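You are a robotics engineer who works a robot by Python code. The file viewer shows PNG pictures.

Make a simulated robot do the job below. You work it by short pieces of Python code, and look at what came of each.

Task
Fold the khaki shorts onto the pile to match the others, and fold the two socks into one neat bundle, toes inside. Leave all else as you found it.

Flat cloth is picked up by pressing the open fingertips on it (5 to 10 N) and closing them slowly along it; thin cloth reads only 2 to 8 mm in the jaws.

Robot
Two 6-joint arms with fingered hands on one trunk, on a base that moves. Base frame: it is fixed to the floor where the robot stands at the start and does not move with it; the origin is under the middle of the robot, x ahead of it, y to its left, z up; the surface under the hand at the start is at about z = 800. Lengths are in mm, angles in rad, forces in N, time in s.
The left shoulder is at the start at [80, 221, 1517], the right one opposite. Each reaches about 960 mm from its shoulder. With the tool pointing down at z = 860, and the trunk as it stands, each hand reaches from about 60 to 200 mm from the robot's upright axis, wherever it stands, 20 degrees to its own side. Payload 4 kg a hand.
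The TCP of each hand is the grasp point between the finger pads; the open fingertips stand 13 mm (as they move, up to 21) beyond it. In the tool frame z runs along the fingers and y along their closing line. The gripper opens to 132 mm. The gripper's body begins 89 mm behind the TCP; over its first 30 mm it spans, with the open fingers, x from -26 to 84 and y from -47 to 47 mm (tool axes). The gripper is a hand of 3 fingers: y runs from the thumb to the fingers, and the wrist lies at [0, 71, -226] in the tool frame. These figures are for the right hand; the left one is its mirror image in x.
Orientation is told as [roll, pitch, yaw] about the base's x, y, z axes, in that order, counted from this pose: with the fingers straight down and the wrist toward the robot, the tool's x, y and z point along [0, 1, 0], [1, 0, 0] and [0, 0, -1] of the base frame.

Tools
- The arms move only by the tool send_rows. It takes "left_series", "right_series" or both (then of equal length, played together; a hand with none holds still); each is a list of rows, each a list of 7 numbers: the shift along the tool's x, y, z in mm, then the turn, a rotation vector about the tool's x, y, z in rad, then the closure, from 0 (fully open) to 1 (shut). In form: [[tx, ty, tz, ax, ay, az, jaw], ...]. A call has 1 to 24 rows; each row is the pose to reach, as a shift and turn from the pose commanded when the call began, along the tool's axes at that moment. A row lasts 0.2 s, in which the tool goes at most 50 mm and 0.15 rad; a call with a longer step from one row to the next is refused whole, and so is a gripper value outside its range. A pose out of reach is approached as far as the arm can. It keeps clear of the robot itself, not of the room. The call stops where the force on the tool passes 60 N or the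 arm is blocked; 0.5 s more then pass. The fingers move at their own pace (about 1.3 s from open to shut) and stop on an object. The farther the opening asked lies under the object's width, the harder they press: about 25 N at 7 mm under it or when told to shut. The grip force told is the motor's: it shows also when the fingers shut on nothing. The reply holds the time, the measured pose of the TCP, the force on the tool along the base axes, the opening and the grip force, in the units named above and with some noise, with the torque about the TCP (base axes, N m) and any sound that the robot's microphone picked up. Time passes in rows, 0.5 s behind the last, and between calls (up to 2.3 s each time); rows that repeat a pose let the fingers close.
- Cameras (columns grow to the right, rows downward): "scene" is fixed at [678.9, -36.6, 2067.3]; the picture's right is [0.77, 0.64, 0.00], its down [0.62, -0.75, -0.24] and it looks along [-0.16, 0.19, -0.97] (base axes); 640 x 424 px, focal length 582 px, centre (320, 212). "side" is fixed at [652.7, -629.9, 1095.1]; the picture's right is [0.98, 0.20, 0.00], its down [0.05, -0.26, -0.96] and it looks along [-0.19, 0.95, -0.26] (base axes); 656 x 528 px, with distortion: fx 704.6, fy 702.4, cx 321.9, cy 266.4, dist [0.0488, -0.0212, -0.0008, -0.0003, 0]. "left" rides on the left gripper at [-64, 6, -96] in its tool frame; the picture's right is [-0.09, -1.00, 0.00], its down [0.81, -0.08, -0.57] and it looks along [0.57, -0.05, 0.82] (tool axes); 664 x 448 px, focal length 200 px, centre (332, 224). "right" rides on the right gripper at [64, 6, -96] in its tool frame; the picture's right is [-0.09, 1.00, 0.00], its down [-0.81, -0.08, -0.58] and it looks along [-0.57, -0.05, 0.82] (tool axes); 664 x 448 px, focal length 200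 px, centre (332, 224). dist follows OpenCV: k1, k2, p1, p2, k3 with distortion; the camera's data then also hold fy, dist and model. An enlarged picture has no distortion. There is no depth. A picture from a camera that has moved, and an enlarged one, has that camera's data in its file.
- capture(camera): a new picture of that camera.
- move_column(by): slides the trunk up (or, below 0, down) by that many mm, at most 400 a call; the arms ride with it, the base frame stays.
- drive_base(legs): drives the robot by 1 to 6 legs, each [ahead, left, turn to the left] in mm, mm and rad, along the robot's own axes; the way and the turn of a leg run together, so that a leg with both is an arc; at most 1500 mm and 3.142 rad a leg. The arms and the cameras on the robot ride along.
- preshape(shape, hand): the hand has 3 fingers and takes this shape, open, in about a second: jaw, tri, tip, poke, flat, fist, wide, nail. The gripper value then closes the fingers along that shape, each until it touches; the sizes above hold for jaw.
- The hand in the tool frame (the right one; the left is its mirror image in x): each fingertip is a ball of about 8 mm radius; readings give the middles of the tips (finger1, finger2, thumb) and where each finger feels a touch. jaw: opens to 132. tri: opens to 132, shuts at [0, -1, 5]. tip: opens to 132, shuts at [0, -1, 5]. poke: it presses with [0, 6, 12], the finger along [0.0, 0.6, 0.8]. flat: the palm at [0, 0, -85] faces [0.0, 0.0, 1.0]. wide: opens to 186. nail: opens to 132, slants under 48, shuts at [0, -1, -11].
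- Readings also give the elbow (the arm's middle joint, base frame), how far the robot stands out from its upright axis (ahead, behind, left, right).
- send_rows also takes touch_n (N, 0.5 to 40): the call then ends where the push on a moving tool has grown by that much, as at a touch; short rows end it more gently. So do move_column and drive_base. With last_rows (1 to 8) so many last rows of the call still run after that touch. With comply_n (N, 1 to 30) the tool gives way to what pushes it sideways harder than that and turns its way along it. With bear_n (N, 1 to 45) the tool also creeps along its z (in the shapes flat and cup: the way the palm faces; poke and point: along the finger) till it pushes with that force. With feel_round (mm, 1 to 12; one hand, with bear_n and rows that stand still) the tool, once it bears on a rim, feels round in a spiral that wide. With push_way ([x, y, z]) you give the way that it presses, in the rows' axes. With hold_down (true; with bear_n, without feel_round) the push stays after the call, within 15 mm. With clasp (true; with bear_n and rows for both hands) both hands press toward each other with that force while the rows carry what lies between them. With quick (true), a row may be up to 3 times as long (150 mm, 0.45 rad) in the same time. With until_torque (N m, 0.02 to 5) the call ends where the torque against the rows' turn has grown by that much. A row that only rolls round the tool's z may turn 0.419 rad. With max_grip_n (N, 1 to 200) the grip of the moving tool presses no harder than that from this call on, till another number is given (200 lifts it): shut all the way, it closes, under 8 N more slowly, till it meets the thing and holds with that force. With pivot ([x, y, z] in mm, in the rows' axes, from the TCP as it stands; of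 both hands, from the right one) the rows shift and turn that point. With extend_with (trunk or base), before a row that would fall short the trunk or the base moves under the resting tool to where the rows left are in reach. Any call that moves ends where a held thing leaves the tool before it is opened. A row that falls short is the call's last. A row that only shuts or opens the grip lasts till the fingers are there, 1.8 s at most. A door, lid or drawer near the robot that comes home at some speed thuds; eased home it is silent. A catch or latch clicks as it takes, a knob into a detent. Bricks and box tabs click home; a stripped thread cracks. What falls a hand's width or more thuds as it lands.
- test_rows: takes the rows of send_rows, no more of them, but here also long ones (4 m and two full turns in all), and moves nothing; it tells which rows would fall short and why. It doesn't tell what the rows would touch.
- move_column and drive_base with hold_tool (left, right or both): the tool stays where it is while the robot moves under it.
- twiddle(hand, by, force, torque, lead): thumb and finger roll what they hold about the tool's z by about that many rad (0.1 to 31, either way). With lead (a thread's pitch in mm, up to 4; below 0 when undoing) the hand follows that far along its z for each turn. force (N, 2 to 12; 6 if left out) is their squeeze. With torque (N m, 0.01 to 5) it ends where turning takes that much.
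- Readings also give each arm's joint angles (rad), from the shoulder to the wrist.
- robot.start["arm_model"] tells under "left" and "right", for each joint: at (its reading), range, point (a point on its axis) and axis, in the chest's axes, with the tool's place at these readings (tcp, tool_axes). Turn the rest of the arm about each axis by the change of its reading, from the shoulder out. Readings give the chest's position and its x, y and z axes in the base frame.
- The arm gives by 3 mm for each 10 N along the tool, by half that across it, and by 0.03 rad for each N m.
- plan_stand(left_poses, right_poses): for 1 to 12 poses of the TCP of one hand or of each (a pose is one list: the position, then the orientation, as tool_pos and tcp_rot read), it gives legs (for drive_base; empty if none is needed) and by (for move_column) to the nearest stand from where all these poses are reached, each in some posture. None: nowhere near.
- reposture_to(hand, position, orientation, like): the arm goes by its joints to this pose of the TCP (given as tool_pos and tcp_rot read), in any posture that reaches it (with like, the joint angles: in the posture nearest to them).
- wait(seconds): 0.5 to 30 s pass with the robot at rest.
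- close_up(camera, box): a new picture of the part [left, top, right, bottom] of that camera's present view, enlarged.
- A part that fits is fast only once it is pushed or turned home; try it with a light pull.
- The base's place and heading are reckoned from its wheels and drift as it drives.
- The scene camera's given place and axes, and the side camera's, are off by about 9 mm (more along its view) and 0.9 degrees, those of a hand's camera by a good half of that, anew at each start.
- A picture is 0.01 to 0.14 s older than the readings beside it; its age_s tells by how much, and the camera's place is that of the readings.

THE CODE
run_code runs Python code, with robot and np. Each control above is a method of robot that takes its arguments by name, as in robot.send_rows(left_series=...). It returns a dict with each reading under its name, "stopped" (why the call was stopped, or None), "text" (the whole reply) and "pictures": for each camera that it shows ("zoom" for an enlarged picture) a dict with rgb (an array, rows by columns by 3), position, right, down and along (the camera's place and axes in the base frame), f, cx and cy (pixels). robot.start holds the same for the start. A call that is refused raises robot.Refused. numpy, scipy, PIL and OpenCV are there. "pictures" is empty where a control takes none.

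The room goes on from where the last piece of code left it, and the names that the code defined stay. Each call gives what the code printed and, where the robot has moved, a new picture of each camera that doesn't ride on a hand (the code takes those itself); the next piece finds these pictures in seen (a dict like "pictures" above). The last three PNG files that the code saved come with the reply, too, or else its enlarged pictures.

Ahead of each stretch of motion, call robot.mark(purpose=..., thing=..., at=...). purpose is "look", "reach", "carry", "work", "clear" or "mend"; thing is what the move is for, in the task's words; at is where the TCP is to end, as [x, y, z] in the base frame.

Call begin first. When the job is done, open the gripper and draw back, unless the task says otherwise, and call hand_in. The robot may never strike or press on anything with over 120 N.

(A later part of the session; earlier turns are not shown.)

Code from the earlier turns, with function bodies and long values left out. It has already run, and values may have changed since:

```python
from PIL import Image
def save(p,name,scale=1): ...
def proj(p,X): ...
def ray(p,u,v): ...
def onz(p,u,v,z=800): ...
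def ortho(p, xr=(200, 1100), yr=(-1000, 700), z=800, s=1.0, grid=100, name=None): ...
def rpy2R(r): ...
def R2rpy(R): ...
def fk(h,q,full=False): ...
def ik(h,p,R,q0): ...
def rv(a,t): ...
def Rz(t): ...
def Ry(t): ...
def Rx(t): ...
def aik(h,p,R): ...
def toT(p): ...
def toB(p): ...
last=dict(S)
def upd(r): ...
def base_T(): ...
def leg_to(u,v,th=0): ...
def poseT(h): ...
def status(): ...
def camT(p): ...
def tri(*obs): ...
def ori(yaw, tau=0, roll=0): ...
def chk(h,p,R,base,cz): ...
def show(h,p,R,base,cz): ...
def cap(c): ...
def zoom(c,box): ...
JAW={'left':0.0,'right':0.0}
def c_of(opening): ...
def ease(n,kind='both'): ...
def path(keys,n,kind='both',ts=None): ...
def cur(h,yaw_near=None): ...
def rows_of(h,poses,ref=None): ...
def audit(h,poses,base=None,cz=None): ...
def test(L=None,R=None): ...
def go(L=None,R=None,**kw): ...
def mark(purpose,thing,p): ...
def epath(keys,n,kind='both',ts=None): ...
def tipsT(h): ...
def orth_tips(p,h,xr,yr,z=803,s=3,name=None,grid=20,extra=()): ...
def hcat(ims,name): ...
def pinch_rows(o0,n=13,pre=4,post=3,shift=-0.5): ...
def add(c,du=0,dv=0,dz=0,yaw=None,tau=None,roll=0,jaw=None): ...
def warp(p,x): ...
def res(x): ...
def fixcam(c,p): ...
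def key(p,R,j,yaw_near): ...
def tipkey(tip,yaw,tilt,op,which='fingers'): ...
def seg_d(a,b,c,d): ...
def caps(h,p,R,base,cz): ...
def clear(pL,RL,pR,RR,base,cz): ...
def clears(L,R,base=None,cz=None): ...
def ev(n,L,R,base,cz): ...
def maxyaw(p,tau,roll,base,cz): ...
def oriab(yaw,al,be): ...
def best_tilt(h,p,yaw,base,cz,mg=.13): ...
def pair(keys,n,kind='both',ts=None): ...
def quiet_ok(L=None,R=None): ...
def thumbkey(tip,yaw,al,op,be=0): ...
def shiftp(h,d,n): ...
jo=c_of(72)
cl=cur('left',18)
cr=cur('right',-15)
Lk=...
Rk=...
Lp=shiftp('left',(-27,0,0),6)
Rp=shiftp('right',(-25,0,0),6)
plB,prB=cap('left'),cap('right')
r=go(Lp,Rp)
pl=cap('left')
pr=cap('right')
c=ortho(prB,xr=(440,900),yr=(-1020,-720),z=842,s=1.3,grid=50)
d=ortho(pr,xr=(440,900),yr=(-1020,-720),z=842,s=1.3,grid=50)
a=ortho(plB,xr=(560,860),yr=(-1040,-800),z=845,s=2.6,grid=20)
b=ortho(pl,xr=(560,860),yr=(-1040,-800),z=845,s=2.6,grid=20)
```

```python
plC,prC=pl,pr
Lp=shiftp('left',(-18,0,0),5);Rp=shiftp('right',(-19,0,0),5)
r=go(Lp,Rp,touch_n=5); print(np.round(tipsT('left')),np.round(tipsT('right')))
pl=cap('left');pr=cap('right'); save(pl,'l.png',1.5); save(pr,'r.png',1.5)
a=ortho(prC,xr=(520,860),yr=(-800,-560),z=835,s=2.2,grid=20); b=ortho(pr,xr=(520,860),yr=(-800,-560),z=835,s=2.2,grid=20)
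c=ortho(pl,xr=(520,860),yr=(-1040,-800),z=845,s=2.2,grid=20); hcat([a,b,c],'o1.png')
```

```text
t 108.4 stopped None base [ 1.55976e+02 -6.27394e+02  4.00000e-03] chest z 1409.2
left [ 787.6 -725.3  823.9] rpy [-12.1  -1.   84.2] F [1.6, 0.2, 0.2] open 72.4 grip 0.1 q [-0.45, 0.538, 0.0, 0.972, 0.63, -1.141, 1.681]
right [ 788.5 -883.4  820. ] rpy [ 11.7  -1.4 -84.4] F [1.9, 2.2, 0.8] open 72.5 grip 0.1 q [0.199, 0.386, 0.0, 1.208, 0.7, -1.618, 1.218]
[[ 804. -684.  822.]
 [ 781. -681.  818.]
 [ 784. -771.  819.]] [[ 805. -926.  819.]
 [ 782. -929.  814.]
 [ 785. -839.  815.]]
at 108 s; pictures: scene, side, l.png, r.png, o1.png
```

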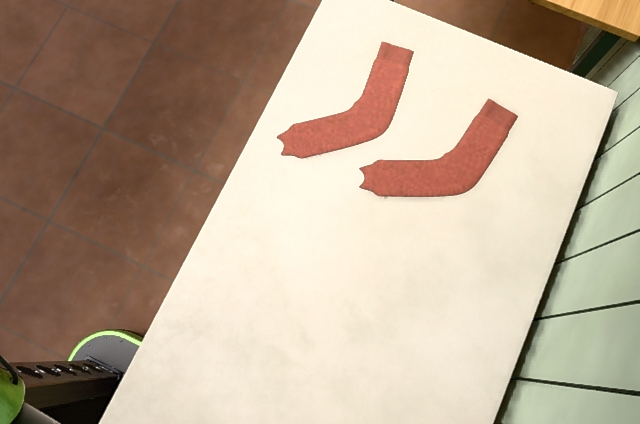

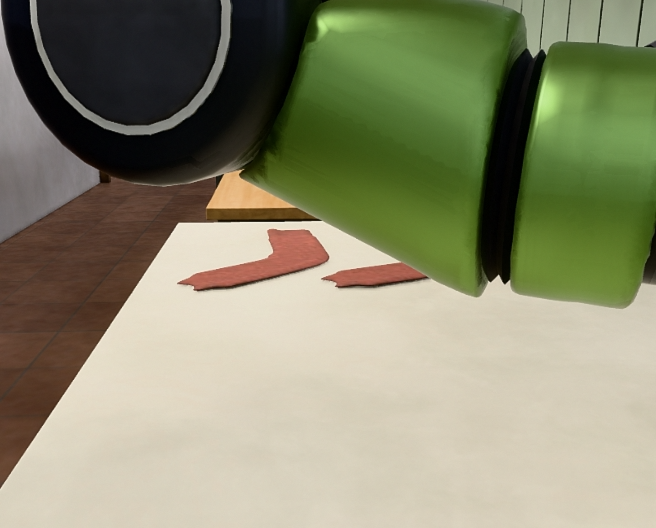

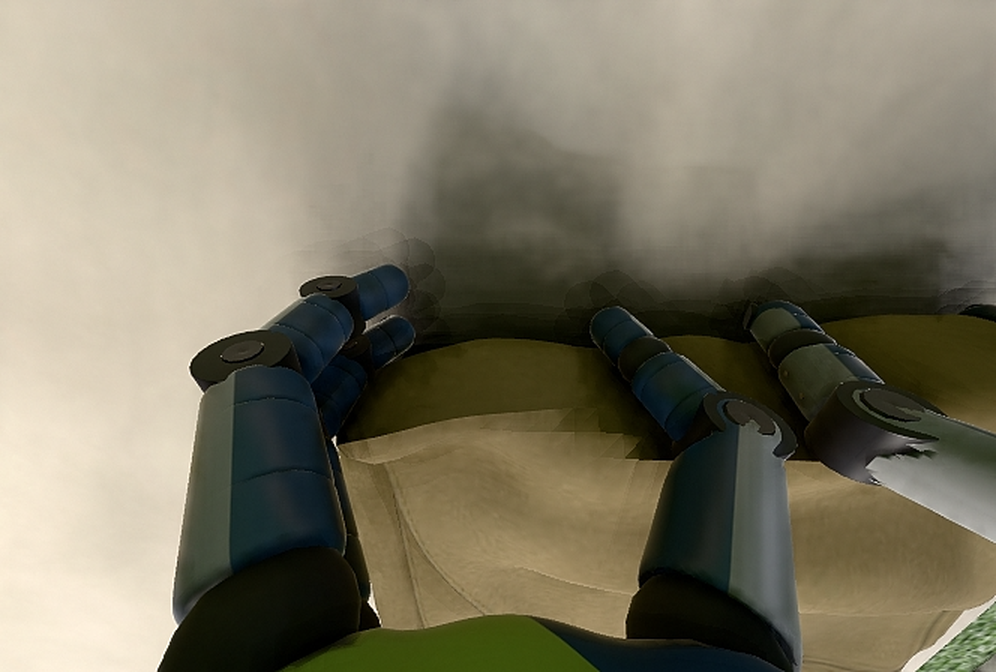

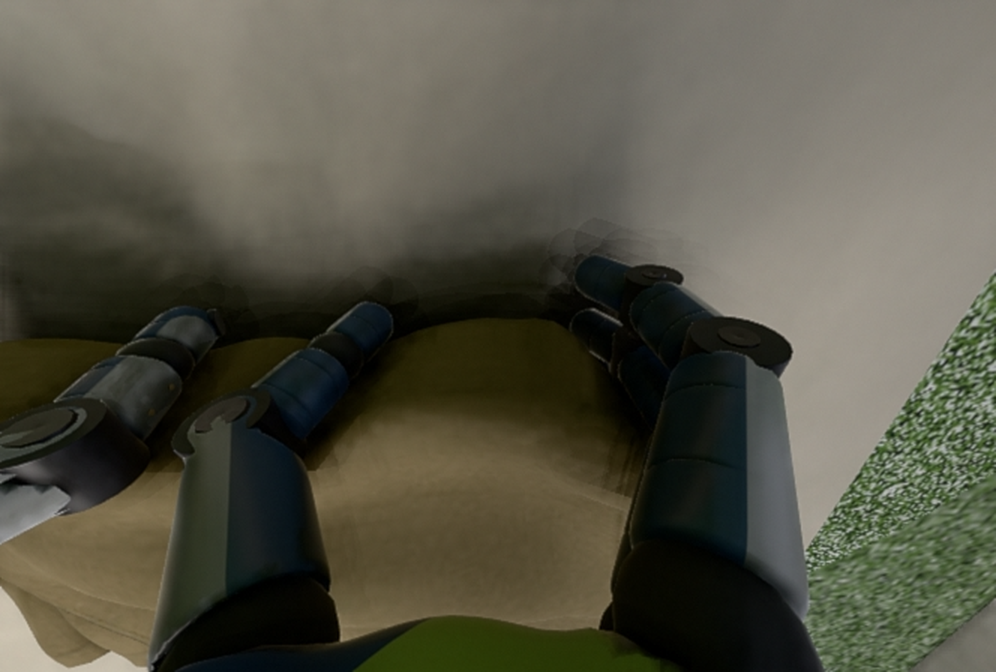

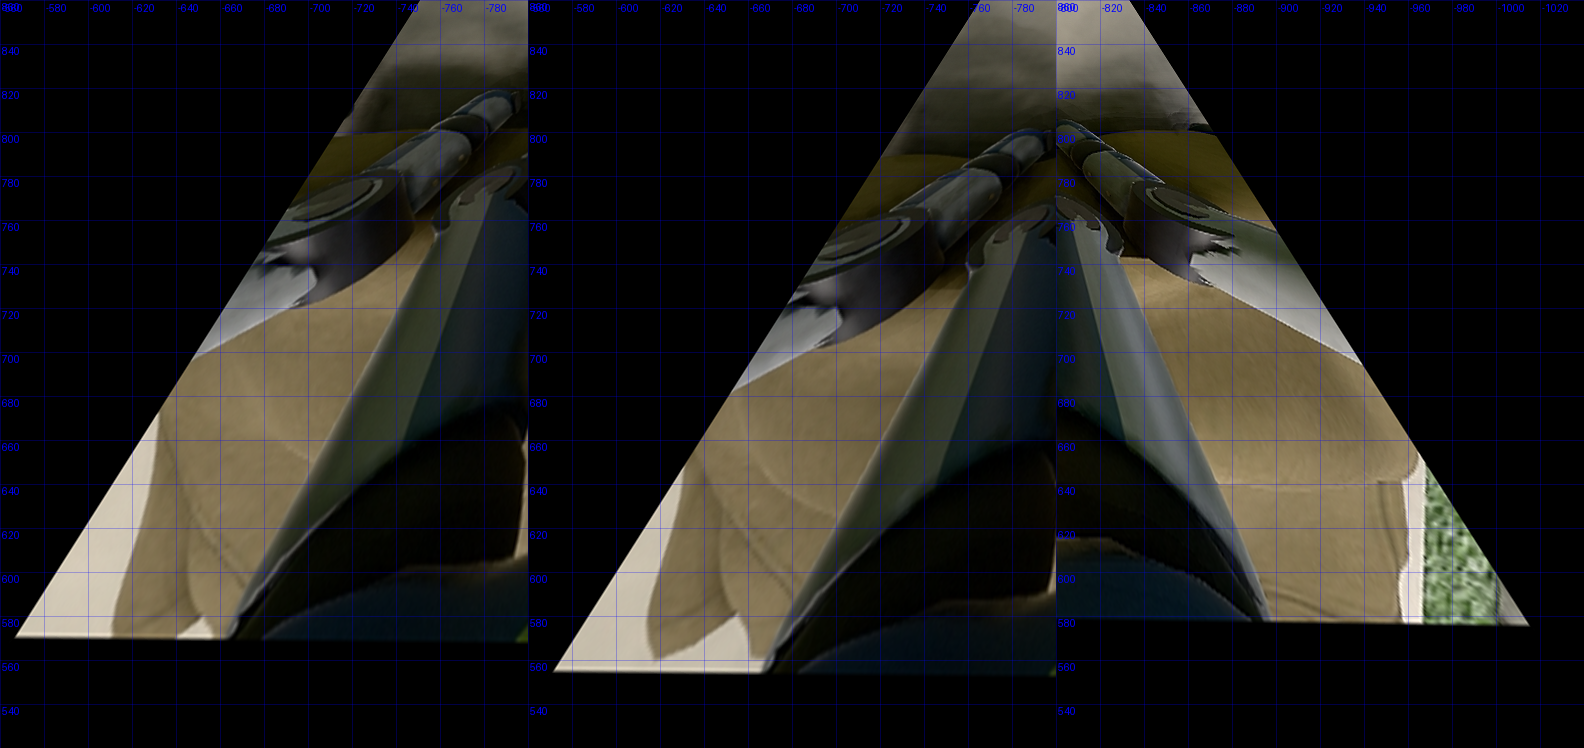

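```python
cl=cur('left',84);cr=cur('right',-84)
Lk=[cl,add(cl,28,0,3),add(cl,36,0,60),(800,-715,940,75,-12,0,jo)]
Rk=[cr,add(cr,28,0,3),add(cr,36,0,60),(800,-895,940,-100,-10,0,jo)]
Lp=epath(Lk,9);Rp=epath(Rk,9)
clears(Lp,Rp); ok,t=quiet_ok(Lp,Rp); print(ok)
if ok:
    mark('clear','khaki shorts',Rp[-1][0])
    r=go(Lp,Rp)
    pl=cap('left');pr=cap('right'); save(pl,'l.png',1.5); save(pr,'r.png',1.5)
    a=ortho(pl,xr=(440,900),yr=(-1020,-600),z=845,s=1.7,grid=50); b=ortho(pr,xr=(440,900),yr=(-1020,-600),z=845,s=1.7,grid=50); hcat([a,b],'o1.png')
```

```text
clear [40, 40, 40, 40, 41, 47, 55, 62, 66]
True
t 110.9 stopped None base [ 1.55976e+02 -6.27394e+02  4.00000e-03] chest z 1409.2
left [ 801.3 -716.1  942.1] rpy [-11.5  -3.2  75.6] F [0.2, 0.1, 0.0] open 72.0 grip 0.1 q [-0.422, 0.597, 0.0, 1.222, 0.602, -1.517, 1.723]
right [ 799.5 -895.3  943.3] rpy [ 10.2   2.  -99.6] F [-0.2, -0.1, 0.1] open 72.5 grip 0.2 q [0.223, 0.414, 0.0, 1.508, 0.752, -1.728, 1.653]
at 111 s; pictures: scene, side, l.png, r.png, o1.png
```

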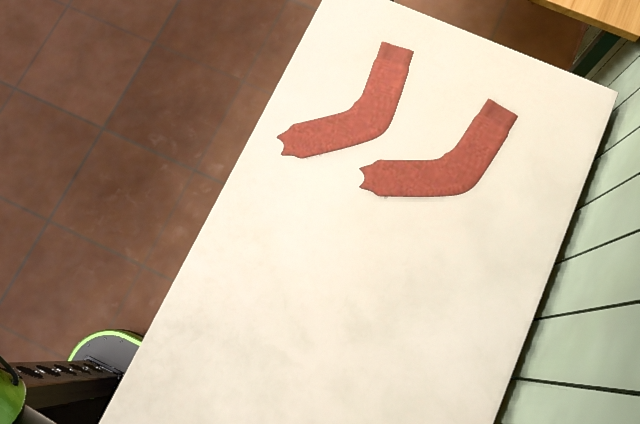

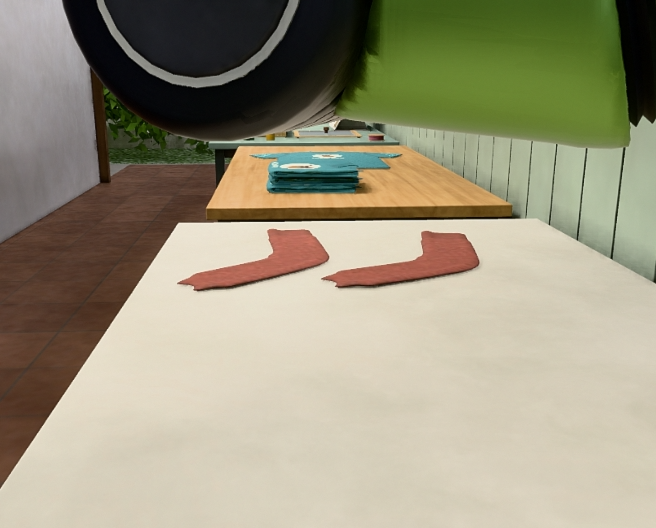

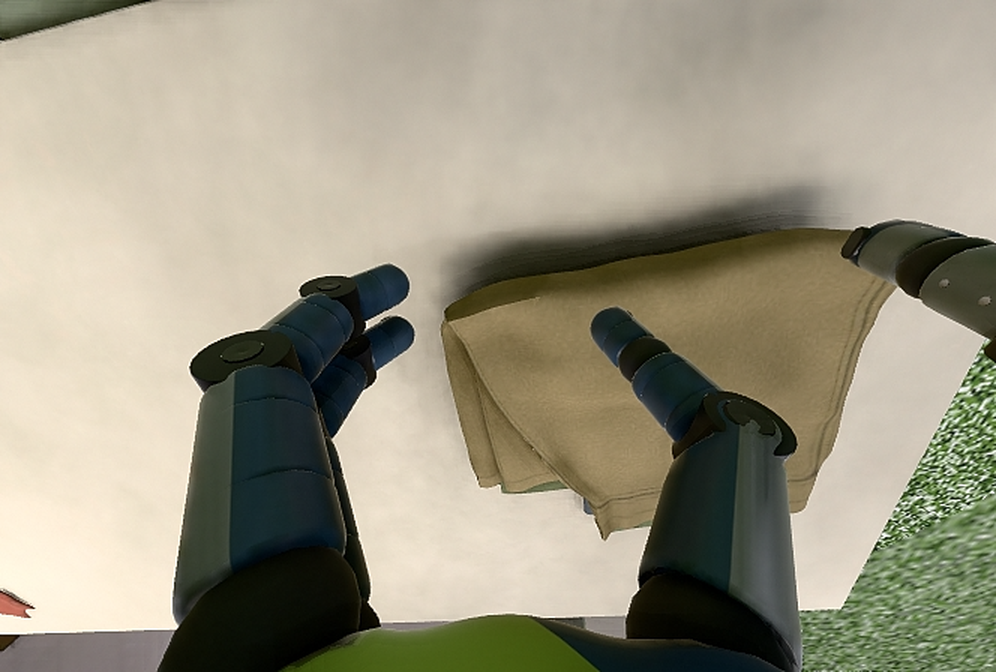

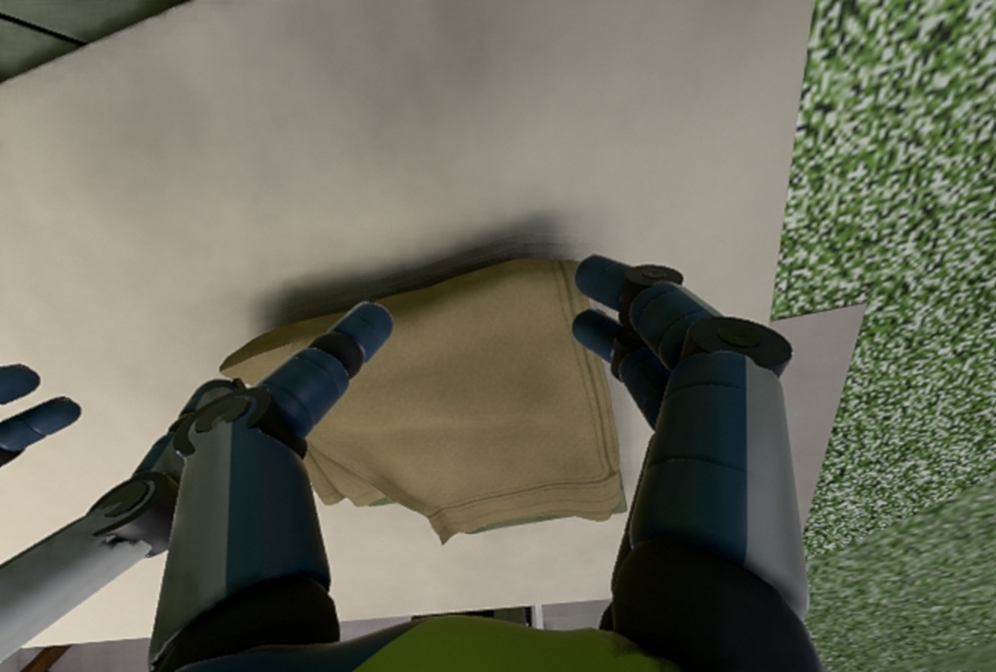

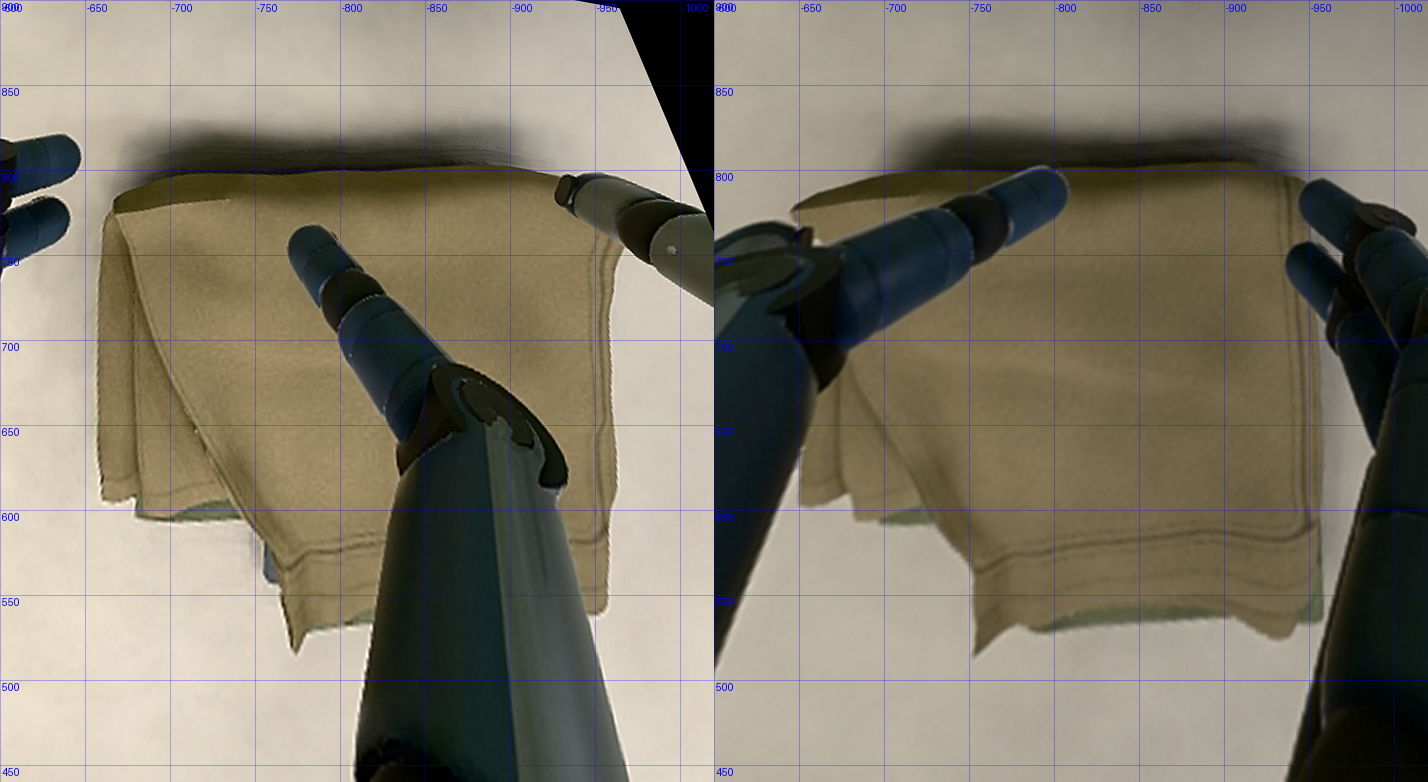

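```python
bb=base_T(); print(bb)
ev('grasp',(783,-712,835,-178,24,0),(783,-905,835,-167,24,0),bb,1350)
ev('grasp',(783,-712,835,-178,24,0),(783,-905,835,-167,24,0),bb,1370)
ev('hang',(525,-712,1080,-178,5,0),(525,-905,1080,-167,5,0),bb,1580)
ev('hang',(525,-712,1080,-178,15,0),(525,-905,1080,-167,15,0),bb,1580)
ev('touch',(525,-712,1015,-178,15,0),(525,-905,1015,-167,15,0),bb,1515)
ev('mid',(675,-712,915,-178,20,0),(675,-905,915,-167,20,0),bb,1515)
ev('end',(712,-712,862,-178,32,0),(712,-905,862,-167,32,0),bb,1460)
ev('end',(712,-712,862,-178,32,0),(712,-905,862,-167,32,0),bb,1440)
jg=c_of(54)
cl=cur('left',76);cr=cur('right',-100)
Lk=[cl,(790,-650,935,30,-30,-10,jg),(780,-630,925,-30,-36,-16,jg),(770,-640,920,-90,-24,-10,jg),(775,-680,910,-140,0,0,jg),(783,-712,897,-178,20,0,jg)]
Rk=[cr,(790,-935,935,-135,-2,0,jg),(786,-930,920,-160,12,0,jg),(783,-905,897,-165,20,0,jg)]
Lp=epath(Lk,33,'lin');Rp=epath(Rk,33,'both')
audit('left',Lp);audit('right',Rp);clears(Lp,Rp)
```

```text
(np.float64(155.97574405219387), np.float64(-627.3942677992559), np.float64(0.003964624444867559))
grasp | L m0.42 D712 q[-0.49  0.92  0.52 -0.16 -1.21 -2.58] | R m0.18 D646 q[ 0.13  0.58  1.13  0.18 -1.47  2.82] | clr 62
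grasp | L m0.26 D720 q[-0.49  1.    0.29 -0.17 -1.06 -2.56] | R m0.19 D655 q[ 0.13  0.58  1.07  0.18 -1.41  2.81] | clr 62
hang | L m0.42 D475 q[-0.91  0.07  1.92 -0.48 -1.59 -2.31] | R m0.28 D369 q[ 0.3  -0.31  2.28  0.31 -1.44  2.67] | clr 62
hang | L m0.32 D494 q[-0.83  0.14  1.84 -0.33 -1.69 -2.37] | R m0.26 D394 q[ 0.26 -0.19  2.2   0.24 -1.63  2.74] | clr 62
touch | L m0.32 D494 q[-0.83  0.14  1.84 -0.33 -1.69 -2.37] | R m0.26 D394 q[ 0.26 -0.19  2.2   0.24 -1.63  2.74] | clr 62
mid | L m0.53 D658 q[-0.6   0.48  1.05 -0.22 -1.26 -2.48] | R m0.23 D586 q[ 0.16  0.21  1.46  0.2  -1.36  2.77] | clr 62
end | L far | R m0.20 D658 q[ 0.14  0.47  1.05  0.16 -1.42  2.81] | clr -999
end | L m0.44 D712 q[-0.52  0.81  0.52 -0.09 -1.22 -2.57] | R m0.18 D647 q[ 0.14  0.46  1.13  0.16 -1.48  2.82] | clr 62
left margins [0.45, 0.4, 0.35, 0.31, 0.26, 0.21, 0.17, 0.14, 0.12, 0.1, 0.1, 0.09, 0.1, 0.1, 0.1, 0.11, 0.12, 0.14, 0.16, 0.2, 0.24, 0.28, 0.31, 0.35, 0.38, 0.42, 0.46, 0.51, 0.56, 0.6, 0.65, 0.56, 0.43] maxD 697 step 14.9 0.143
right margins [0.29, 0.29, 0.3, 0.31, 0.33, 0.34, 0.36, 0.38, 0.39, 0.41, 0.43, 0.44, 0.46, 0.48, 0.49, 0.51, 0.52, 0.53, 0.54, 0.55, 0.55, 0.55, 0.51, 0.46, 0.41, 0.37, 0.33, 0.3, 0.27, 0.25, 0.24, 0.22, 0.22] maxD 630 step 7.4 0.049
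clear [83, 102, 122, 134, 141, 147, 154, 162, 170, 179, 189, 198, 206, 205, 202, 199, 188, 177, 167, 157, 148, 137, 126, 115, 104, 95, 88, 83, 76, 71, 67, 64, 64]
at 111 s; pictures: none, as the robot has not moved
```

```python
Lk[-1]=(786,-712,897,-178,21,0,jg); Rk[-1]=(786,-908,897,-168,21,0,jg)
Lp=epath(Lk,33,'lin');Rp=epath(Rk,33,'both')
ok,t=quiet_ok(Lp[:17],Rp[:17]); print(ok,t if not ok else '')
if ok:
    mark('mend','khaki shorts',(786,-908,838))
    r=go(Lp[:17],Rp[:17])
    ok,t=quiet_ok(Lp[17:],Rp[17:]); print(ok,t if not ok else '')
    if ok:
        r=go(Lp[17:],Rp[17:]); print(np.round(tipsT('left')),np.round(tipsT('right')))
        pl=cap('left');pr=cap('right'); save(pl,'l.png',1.5); save(pr,'r.png',1.5)
        a=orth_tips(pl,'left',(440,900),(-1020,-600),z=842,s=1.7,grid=50); b=orth_tips(pr,'right',(440,900),(-1020,-600),z=842,s=1.7,grid=50); hcat([a,b],'o1.png')
```

```text
True 
t 114.9 stopped None base [ 1.55976e+02 -6.27394e+02  4.00000e-03] chest z 1408.7
left [ 772.2 -634.1  920.9] rpy [ 22.7 -25.8 -65.6] F [-0.1, 0.2, -0.1] open 54.2 grip 0.1 q [-0.49, 0.347, 0.0, 1.539, -0.436, -1.89, -0.572]
right [ 787.8 -936.1  931.4] rpy [   0.3    0.4 -138.7] F [0.0, 1.8, -0.1] open 55.0 grip 0.1 q [0.264, 0.387, 0.0, 1.536, 0.567, -1.491, 2.236]
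True 
t 118.7 stopped None base [ 1.55976e+02 -6.27394e+02  4.00000e-03] chest z 1408.6
left [ 786.  -711.5  896.5] rpy [  -0.9  -21.  -177.7] F [0.3, -0.1, -0.1] open 54.2 grip 0.0 q [-0.497, 0.803, 0.0, 0.759, -0.185, -1.283, -2.581]
right [ 788.4 -908.4  896.9] rpy [  -4.5  -20.5 -167. ] F [-0.2, -0.1, 0.0] open 55.0 grip 0.1 q [0.127, 0.538, 0.0, 1.225, 0.176, -1.461, 2.834]
[[ 751. -701.  905.]
 [ 752. -725.  904.]
 [ 818. -710.  880.]] [[ 757. -928.  903.]
 [ 752. -904.  906.]
 [ 821. -901.  881.]]
at 119 s; pictures: scene, side, l.png, r.png, o1.png
```

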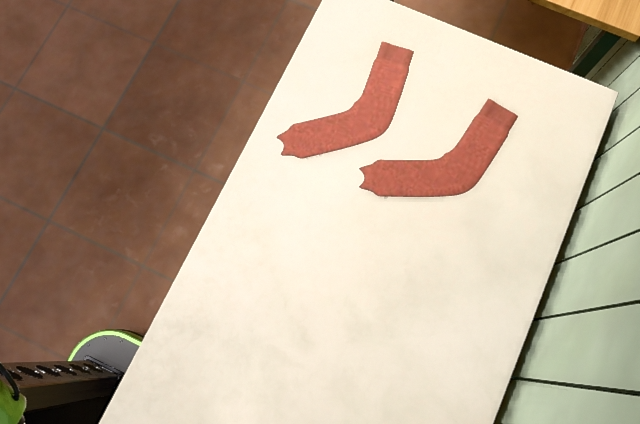

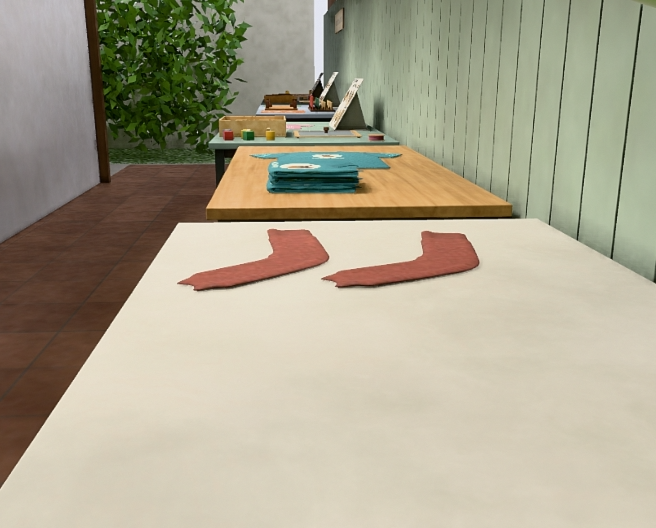

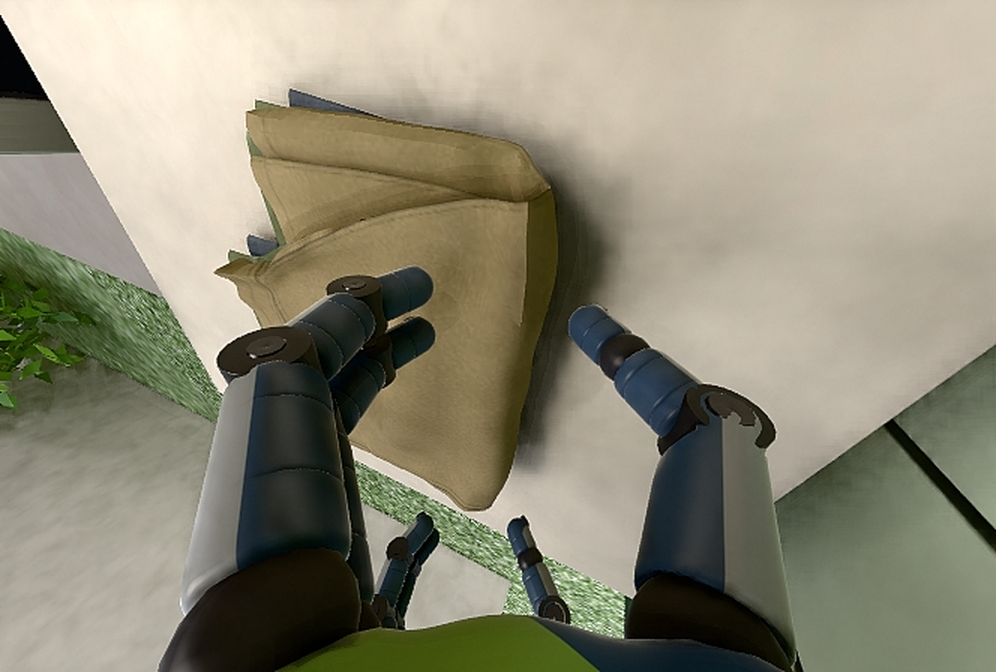

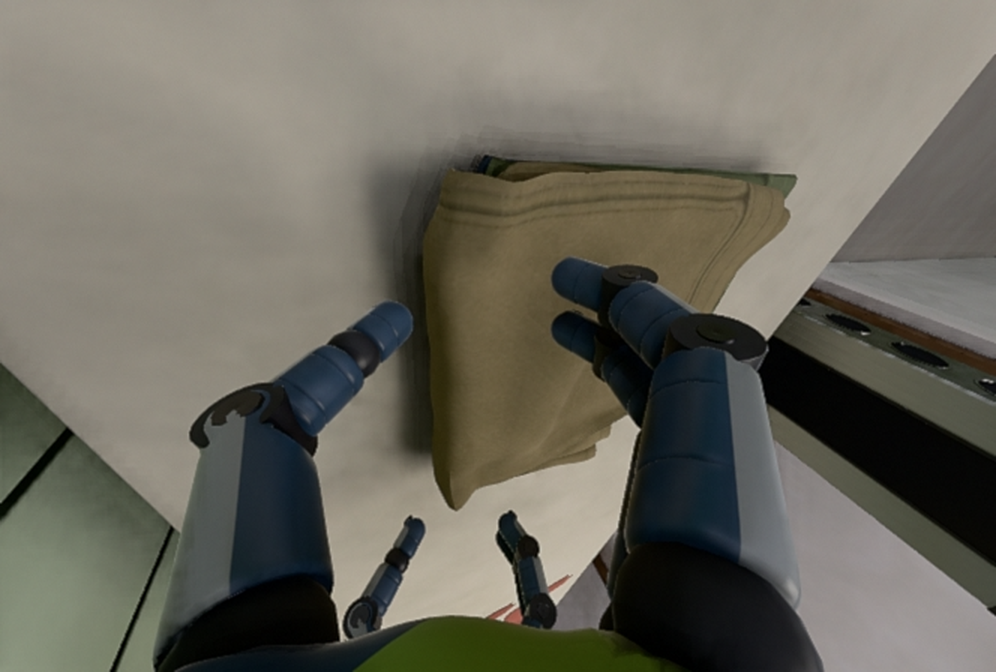

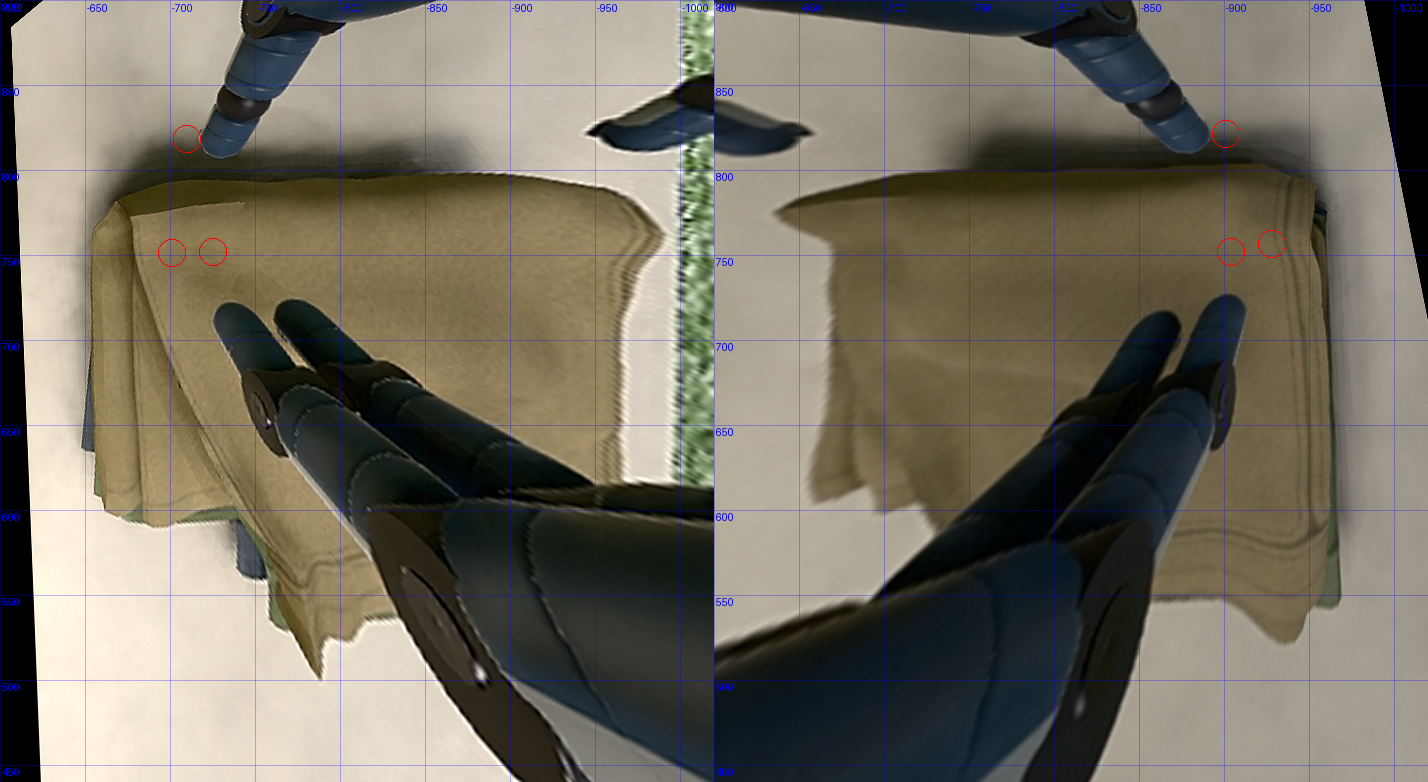

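```python
r=upd(robot.move_column(by=-64,touch_n=3)); status(); print(np.round(tipsT('left')),np.round(tipsT('right')))
pl=zoom('left',[220,90,460,252]);pr=zoom('right',[210,90,450,252]); save(pl,'l.png',1.5); save(pr,'r.png',1.5)
```

```text
t 122.9 stopped the force on the tool changed by as much as was asked; the commanded pose is now the measured one base [ 1.55976e+02 -6.27394e+02  4.00000e-03] chest z 1349.8
left [ 785.3 -711.2  838.7] rpy [  -0.6  -21.3 -177.5] F [-0.6, 0.3, 2.4] open 54.3 grip 0.0 q [-0.496, 0.805, 0.0, 0.761, -0.183, -1.285, -2.58]
right [ 787.3 -908.5  839.8] rpy [  -4.6  -20.7 -166.9] F [0.2, 0.3, 2.3] open 55.3 grip 0.0 q [0.127, 0.541, 0.0, 1.229, 0.175, -1.47, 2.834]
[[ 750. -701.  847.]
 [ 750. -724.  846.]
 [ 818. -710.  822.]] [[ 755. -928.  846.]
 [ 751. -904.  849.]
 [ 820. -901.  824.]]
at 123 s; pictures: scene, side, l.png, r.png
```

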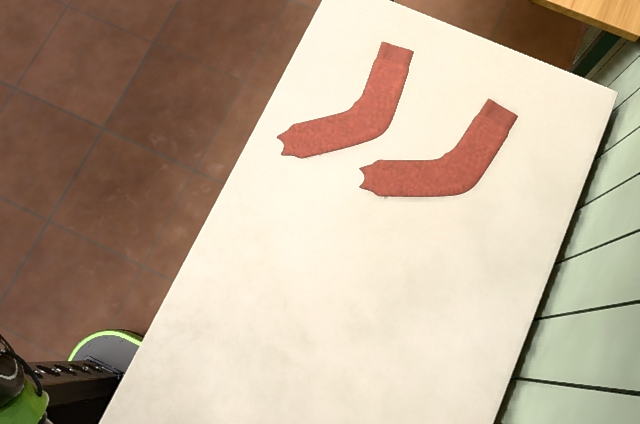

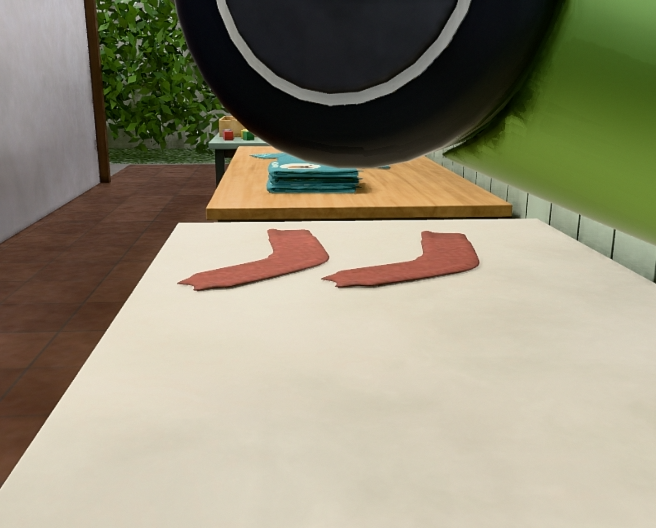

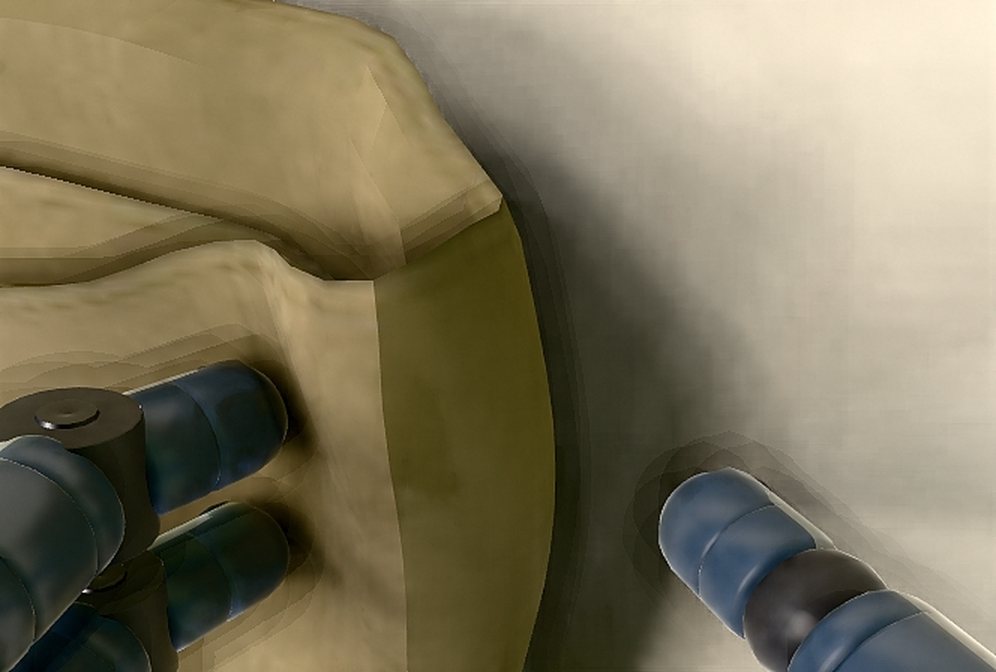

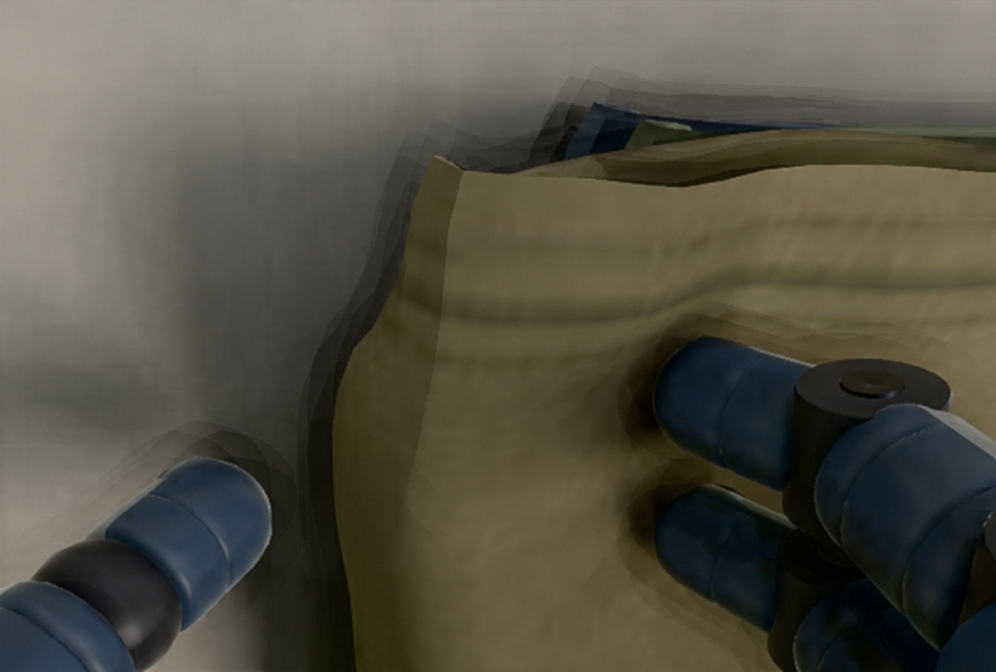

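```python
def scoop_rows(o0,n=10,oend=10):
    rows=[]
    for i in range(1,n+1):
        o=o0*(1-i/n); rows.append([0,0.5*(o0-max(o,oend)),0,0,0,0,c_of(o)])
    rows+=[list(rows[-1])]*2
    return [[float(x) for x in r] for r in rows]
mark('mend','khaki shorts',(767,-912,848))
r=upd(robot.send_rows(left_series=scoop_rows(54),right_series=scoop_rows(55))); JAW['left']=JAW['right']=1.0
status(); print(last['left_fingertips'],last['right_fingertips'])
pl=zoom('left',[220,90,460,252]);pr=zoom('right',[210,90,450,252]); save(pl,'l.png',1.5); save(pr,'r.png',1.5)
```

```text
t 126.1 stopped None base [ 1.55976e+02 -6.27394e+02  4.00000e-03] chest z 1349.9
left [ 765.1 -713.7  850.6] rpy [  -0.5  -20.9 -177.6] F [4.4, -2.5, 4.0] open 14.8 grip 25.0 q [-0.515, 0.723, 0.0, 0.941, -0.183, -1.381, -2.58]
right [ 768.5 -912.3  849.7] rpy [  -4.6  -20.6 -166.9] F [1.8, 3.7, 3.7] open 13.5 grip 24.3 q [0.14, 0.485, 0.0, 1.344, 0.18, -1.527, 2.834]
[[-11.8, 12.6, 3.7], [12.6, 13.3, 3.4], [0.5, -7.8, -0.1]] [[12.4, 11.3, 3.1], [-11.8, 11.8, 4.2], [-0.5, -10.7, 0.6]]
at 126 s; pictures: scene, side, l.png, r.png
```

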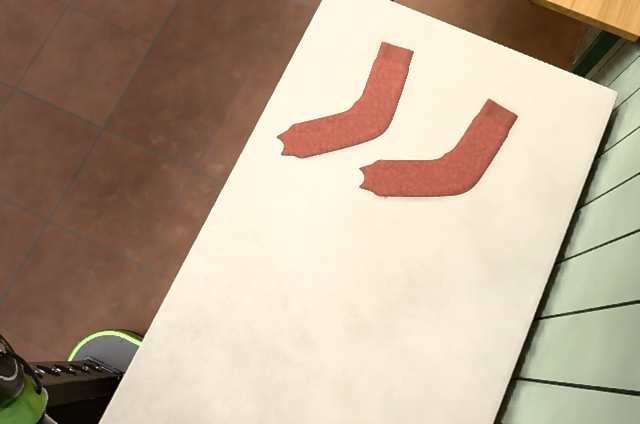

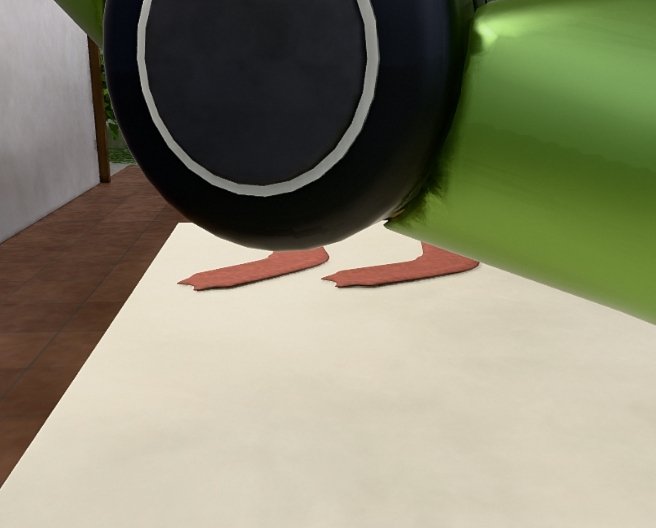

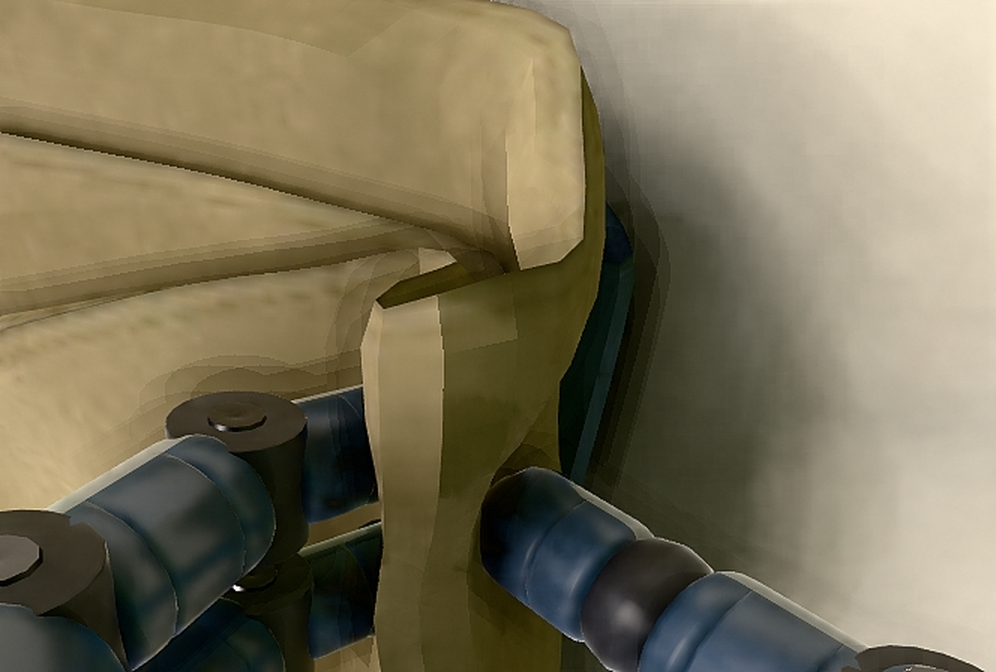

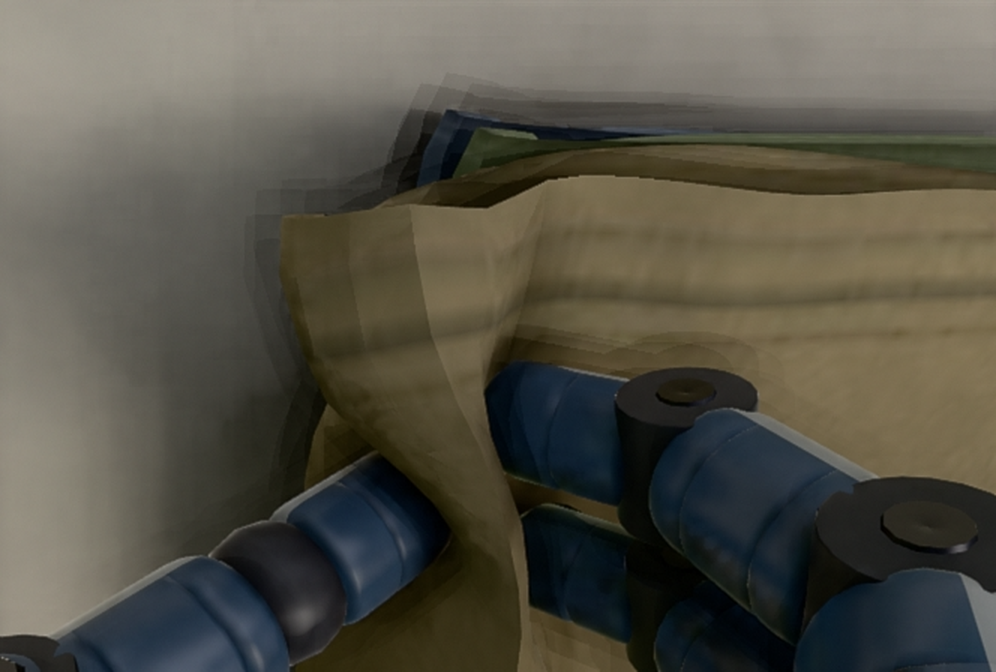

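```python
status()
import inspect
pl=cap('left');pr=cap('right')
save(pl,'l.png',1.5);save(pr,'r.png',1.5)
```

```text
t 126.1 stopped None base [ 1.55976e+02 -6.27394e+02  4.00000e-03] chest z 1349.9
left [ 765.1 -713.7  850.6] rpy [  -0.5  -20.9 -177.6] F [4.4, -2.5, 4.0] open 14.8 grip 25.0 q [-0.515, 0.723, 0.0, 0.941, -0.183, -1.381, -2.58]
right [ 768.5 -912.3  849.7] rpy [  -4.6  -20.6 -166.9] F [1.8, 3.7, 3.7] open 13.5 grip 24.3 q [0.14, 0.485, 0.0, 1.344, 0.18, -1.527, 2.834]
at 126 s; pictures: l.png, r.png
```

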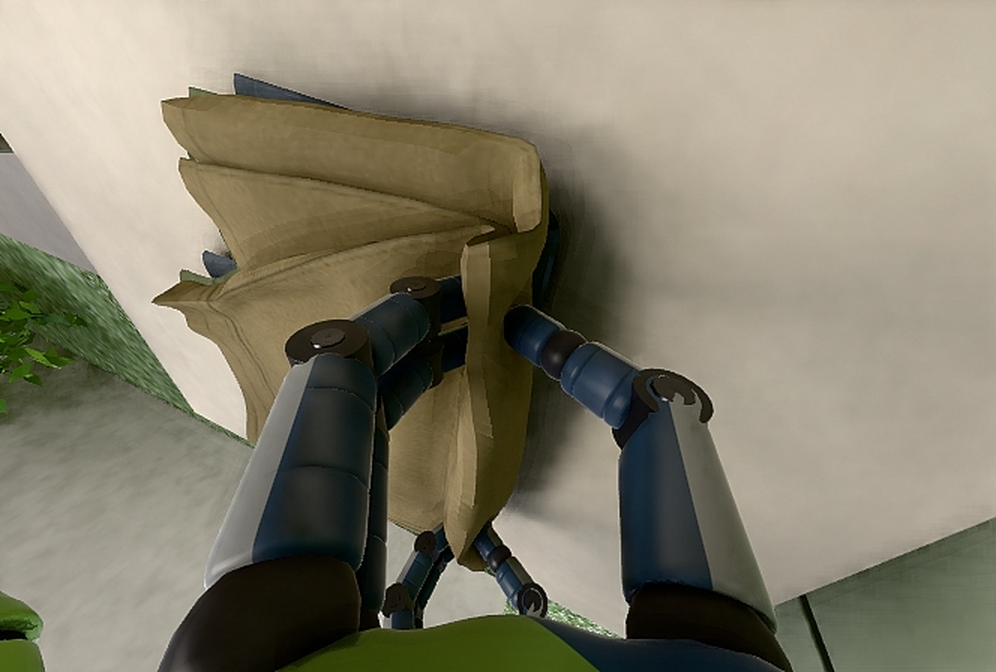

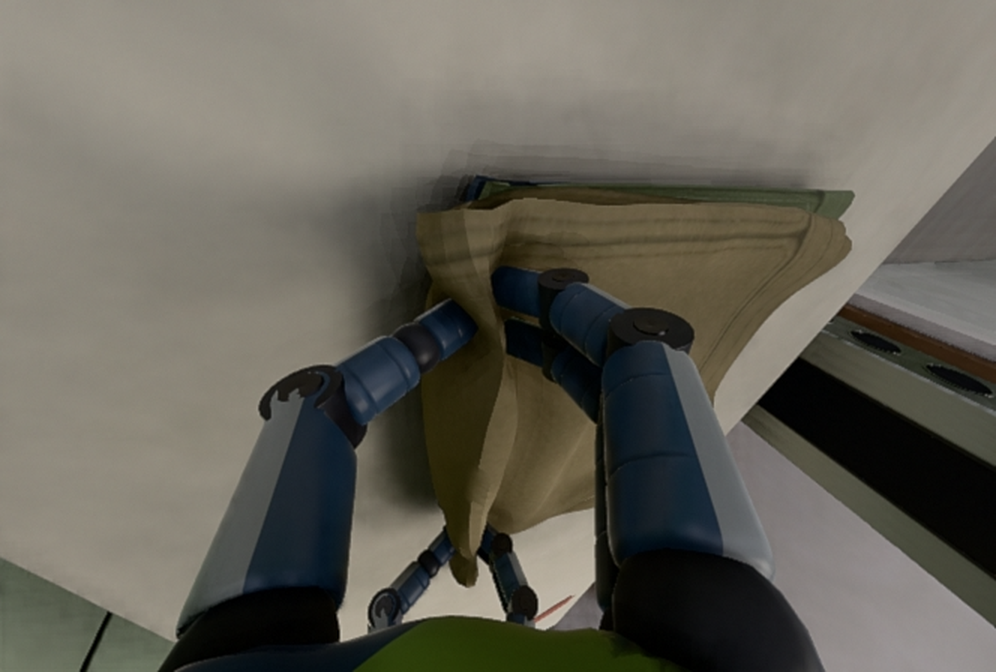

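```python
mark('mend','khaki shorts',[765,-714,921])
r=upd(robot.move_column(by=70)); status()
pl=cap('left');pr=cap('right')
save(pl,'l.png',1.5);save(pr,'r.png',1.5)
```

```text
t 127.6 stopped None base [ 1.55879e+02 -6.27368e+02  4.00000e-03] chest z 1420.6
left [ 765.6 -712.4  916.4] rpy [  -0.6  -21.1 -177.5] F [0.0, -2.9, -0.9] open 14.7 grip 25.0 q [-0.513, 0.721, 0.0, 0.935, -0.185, -1.377, -2.58]
right [ 767.3 -912.4  916.5] rpy [  -4.6  -20.6 -166.9] F [-0.7, 2.0, -0.7] open 12.6 grip 25.2 q [0.14, 0.482, 0.0, 1.344, 0.178, -1.525, 2.833]
at 128 s; pictures: scene, side, l.png, r.png
```

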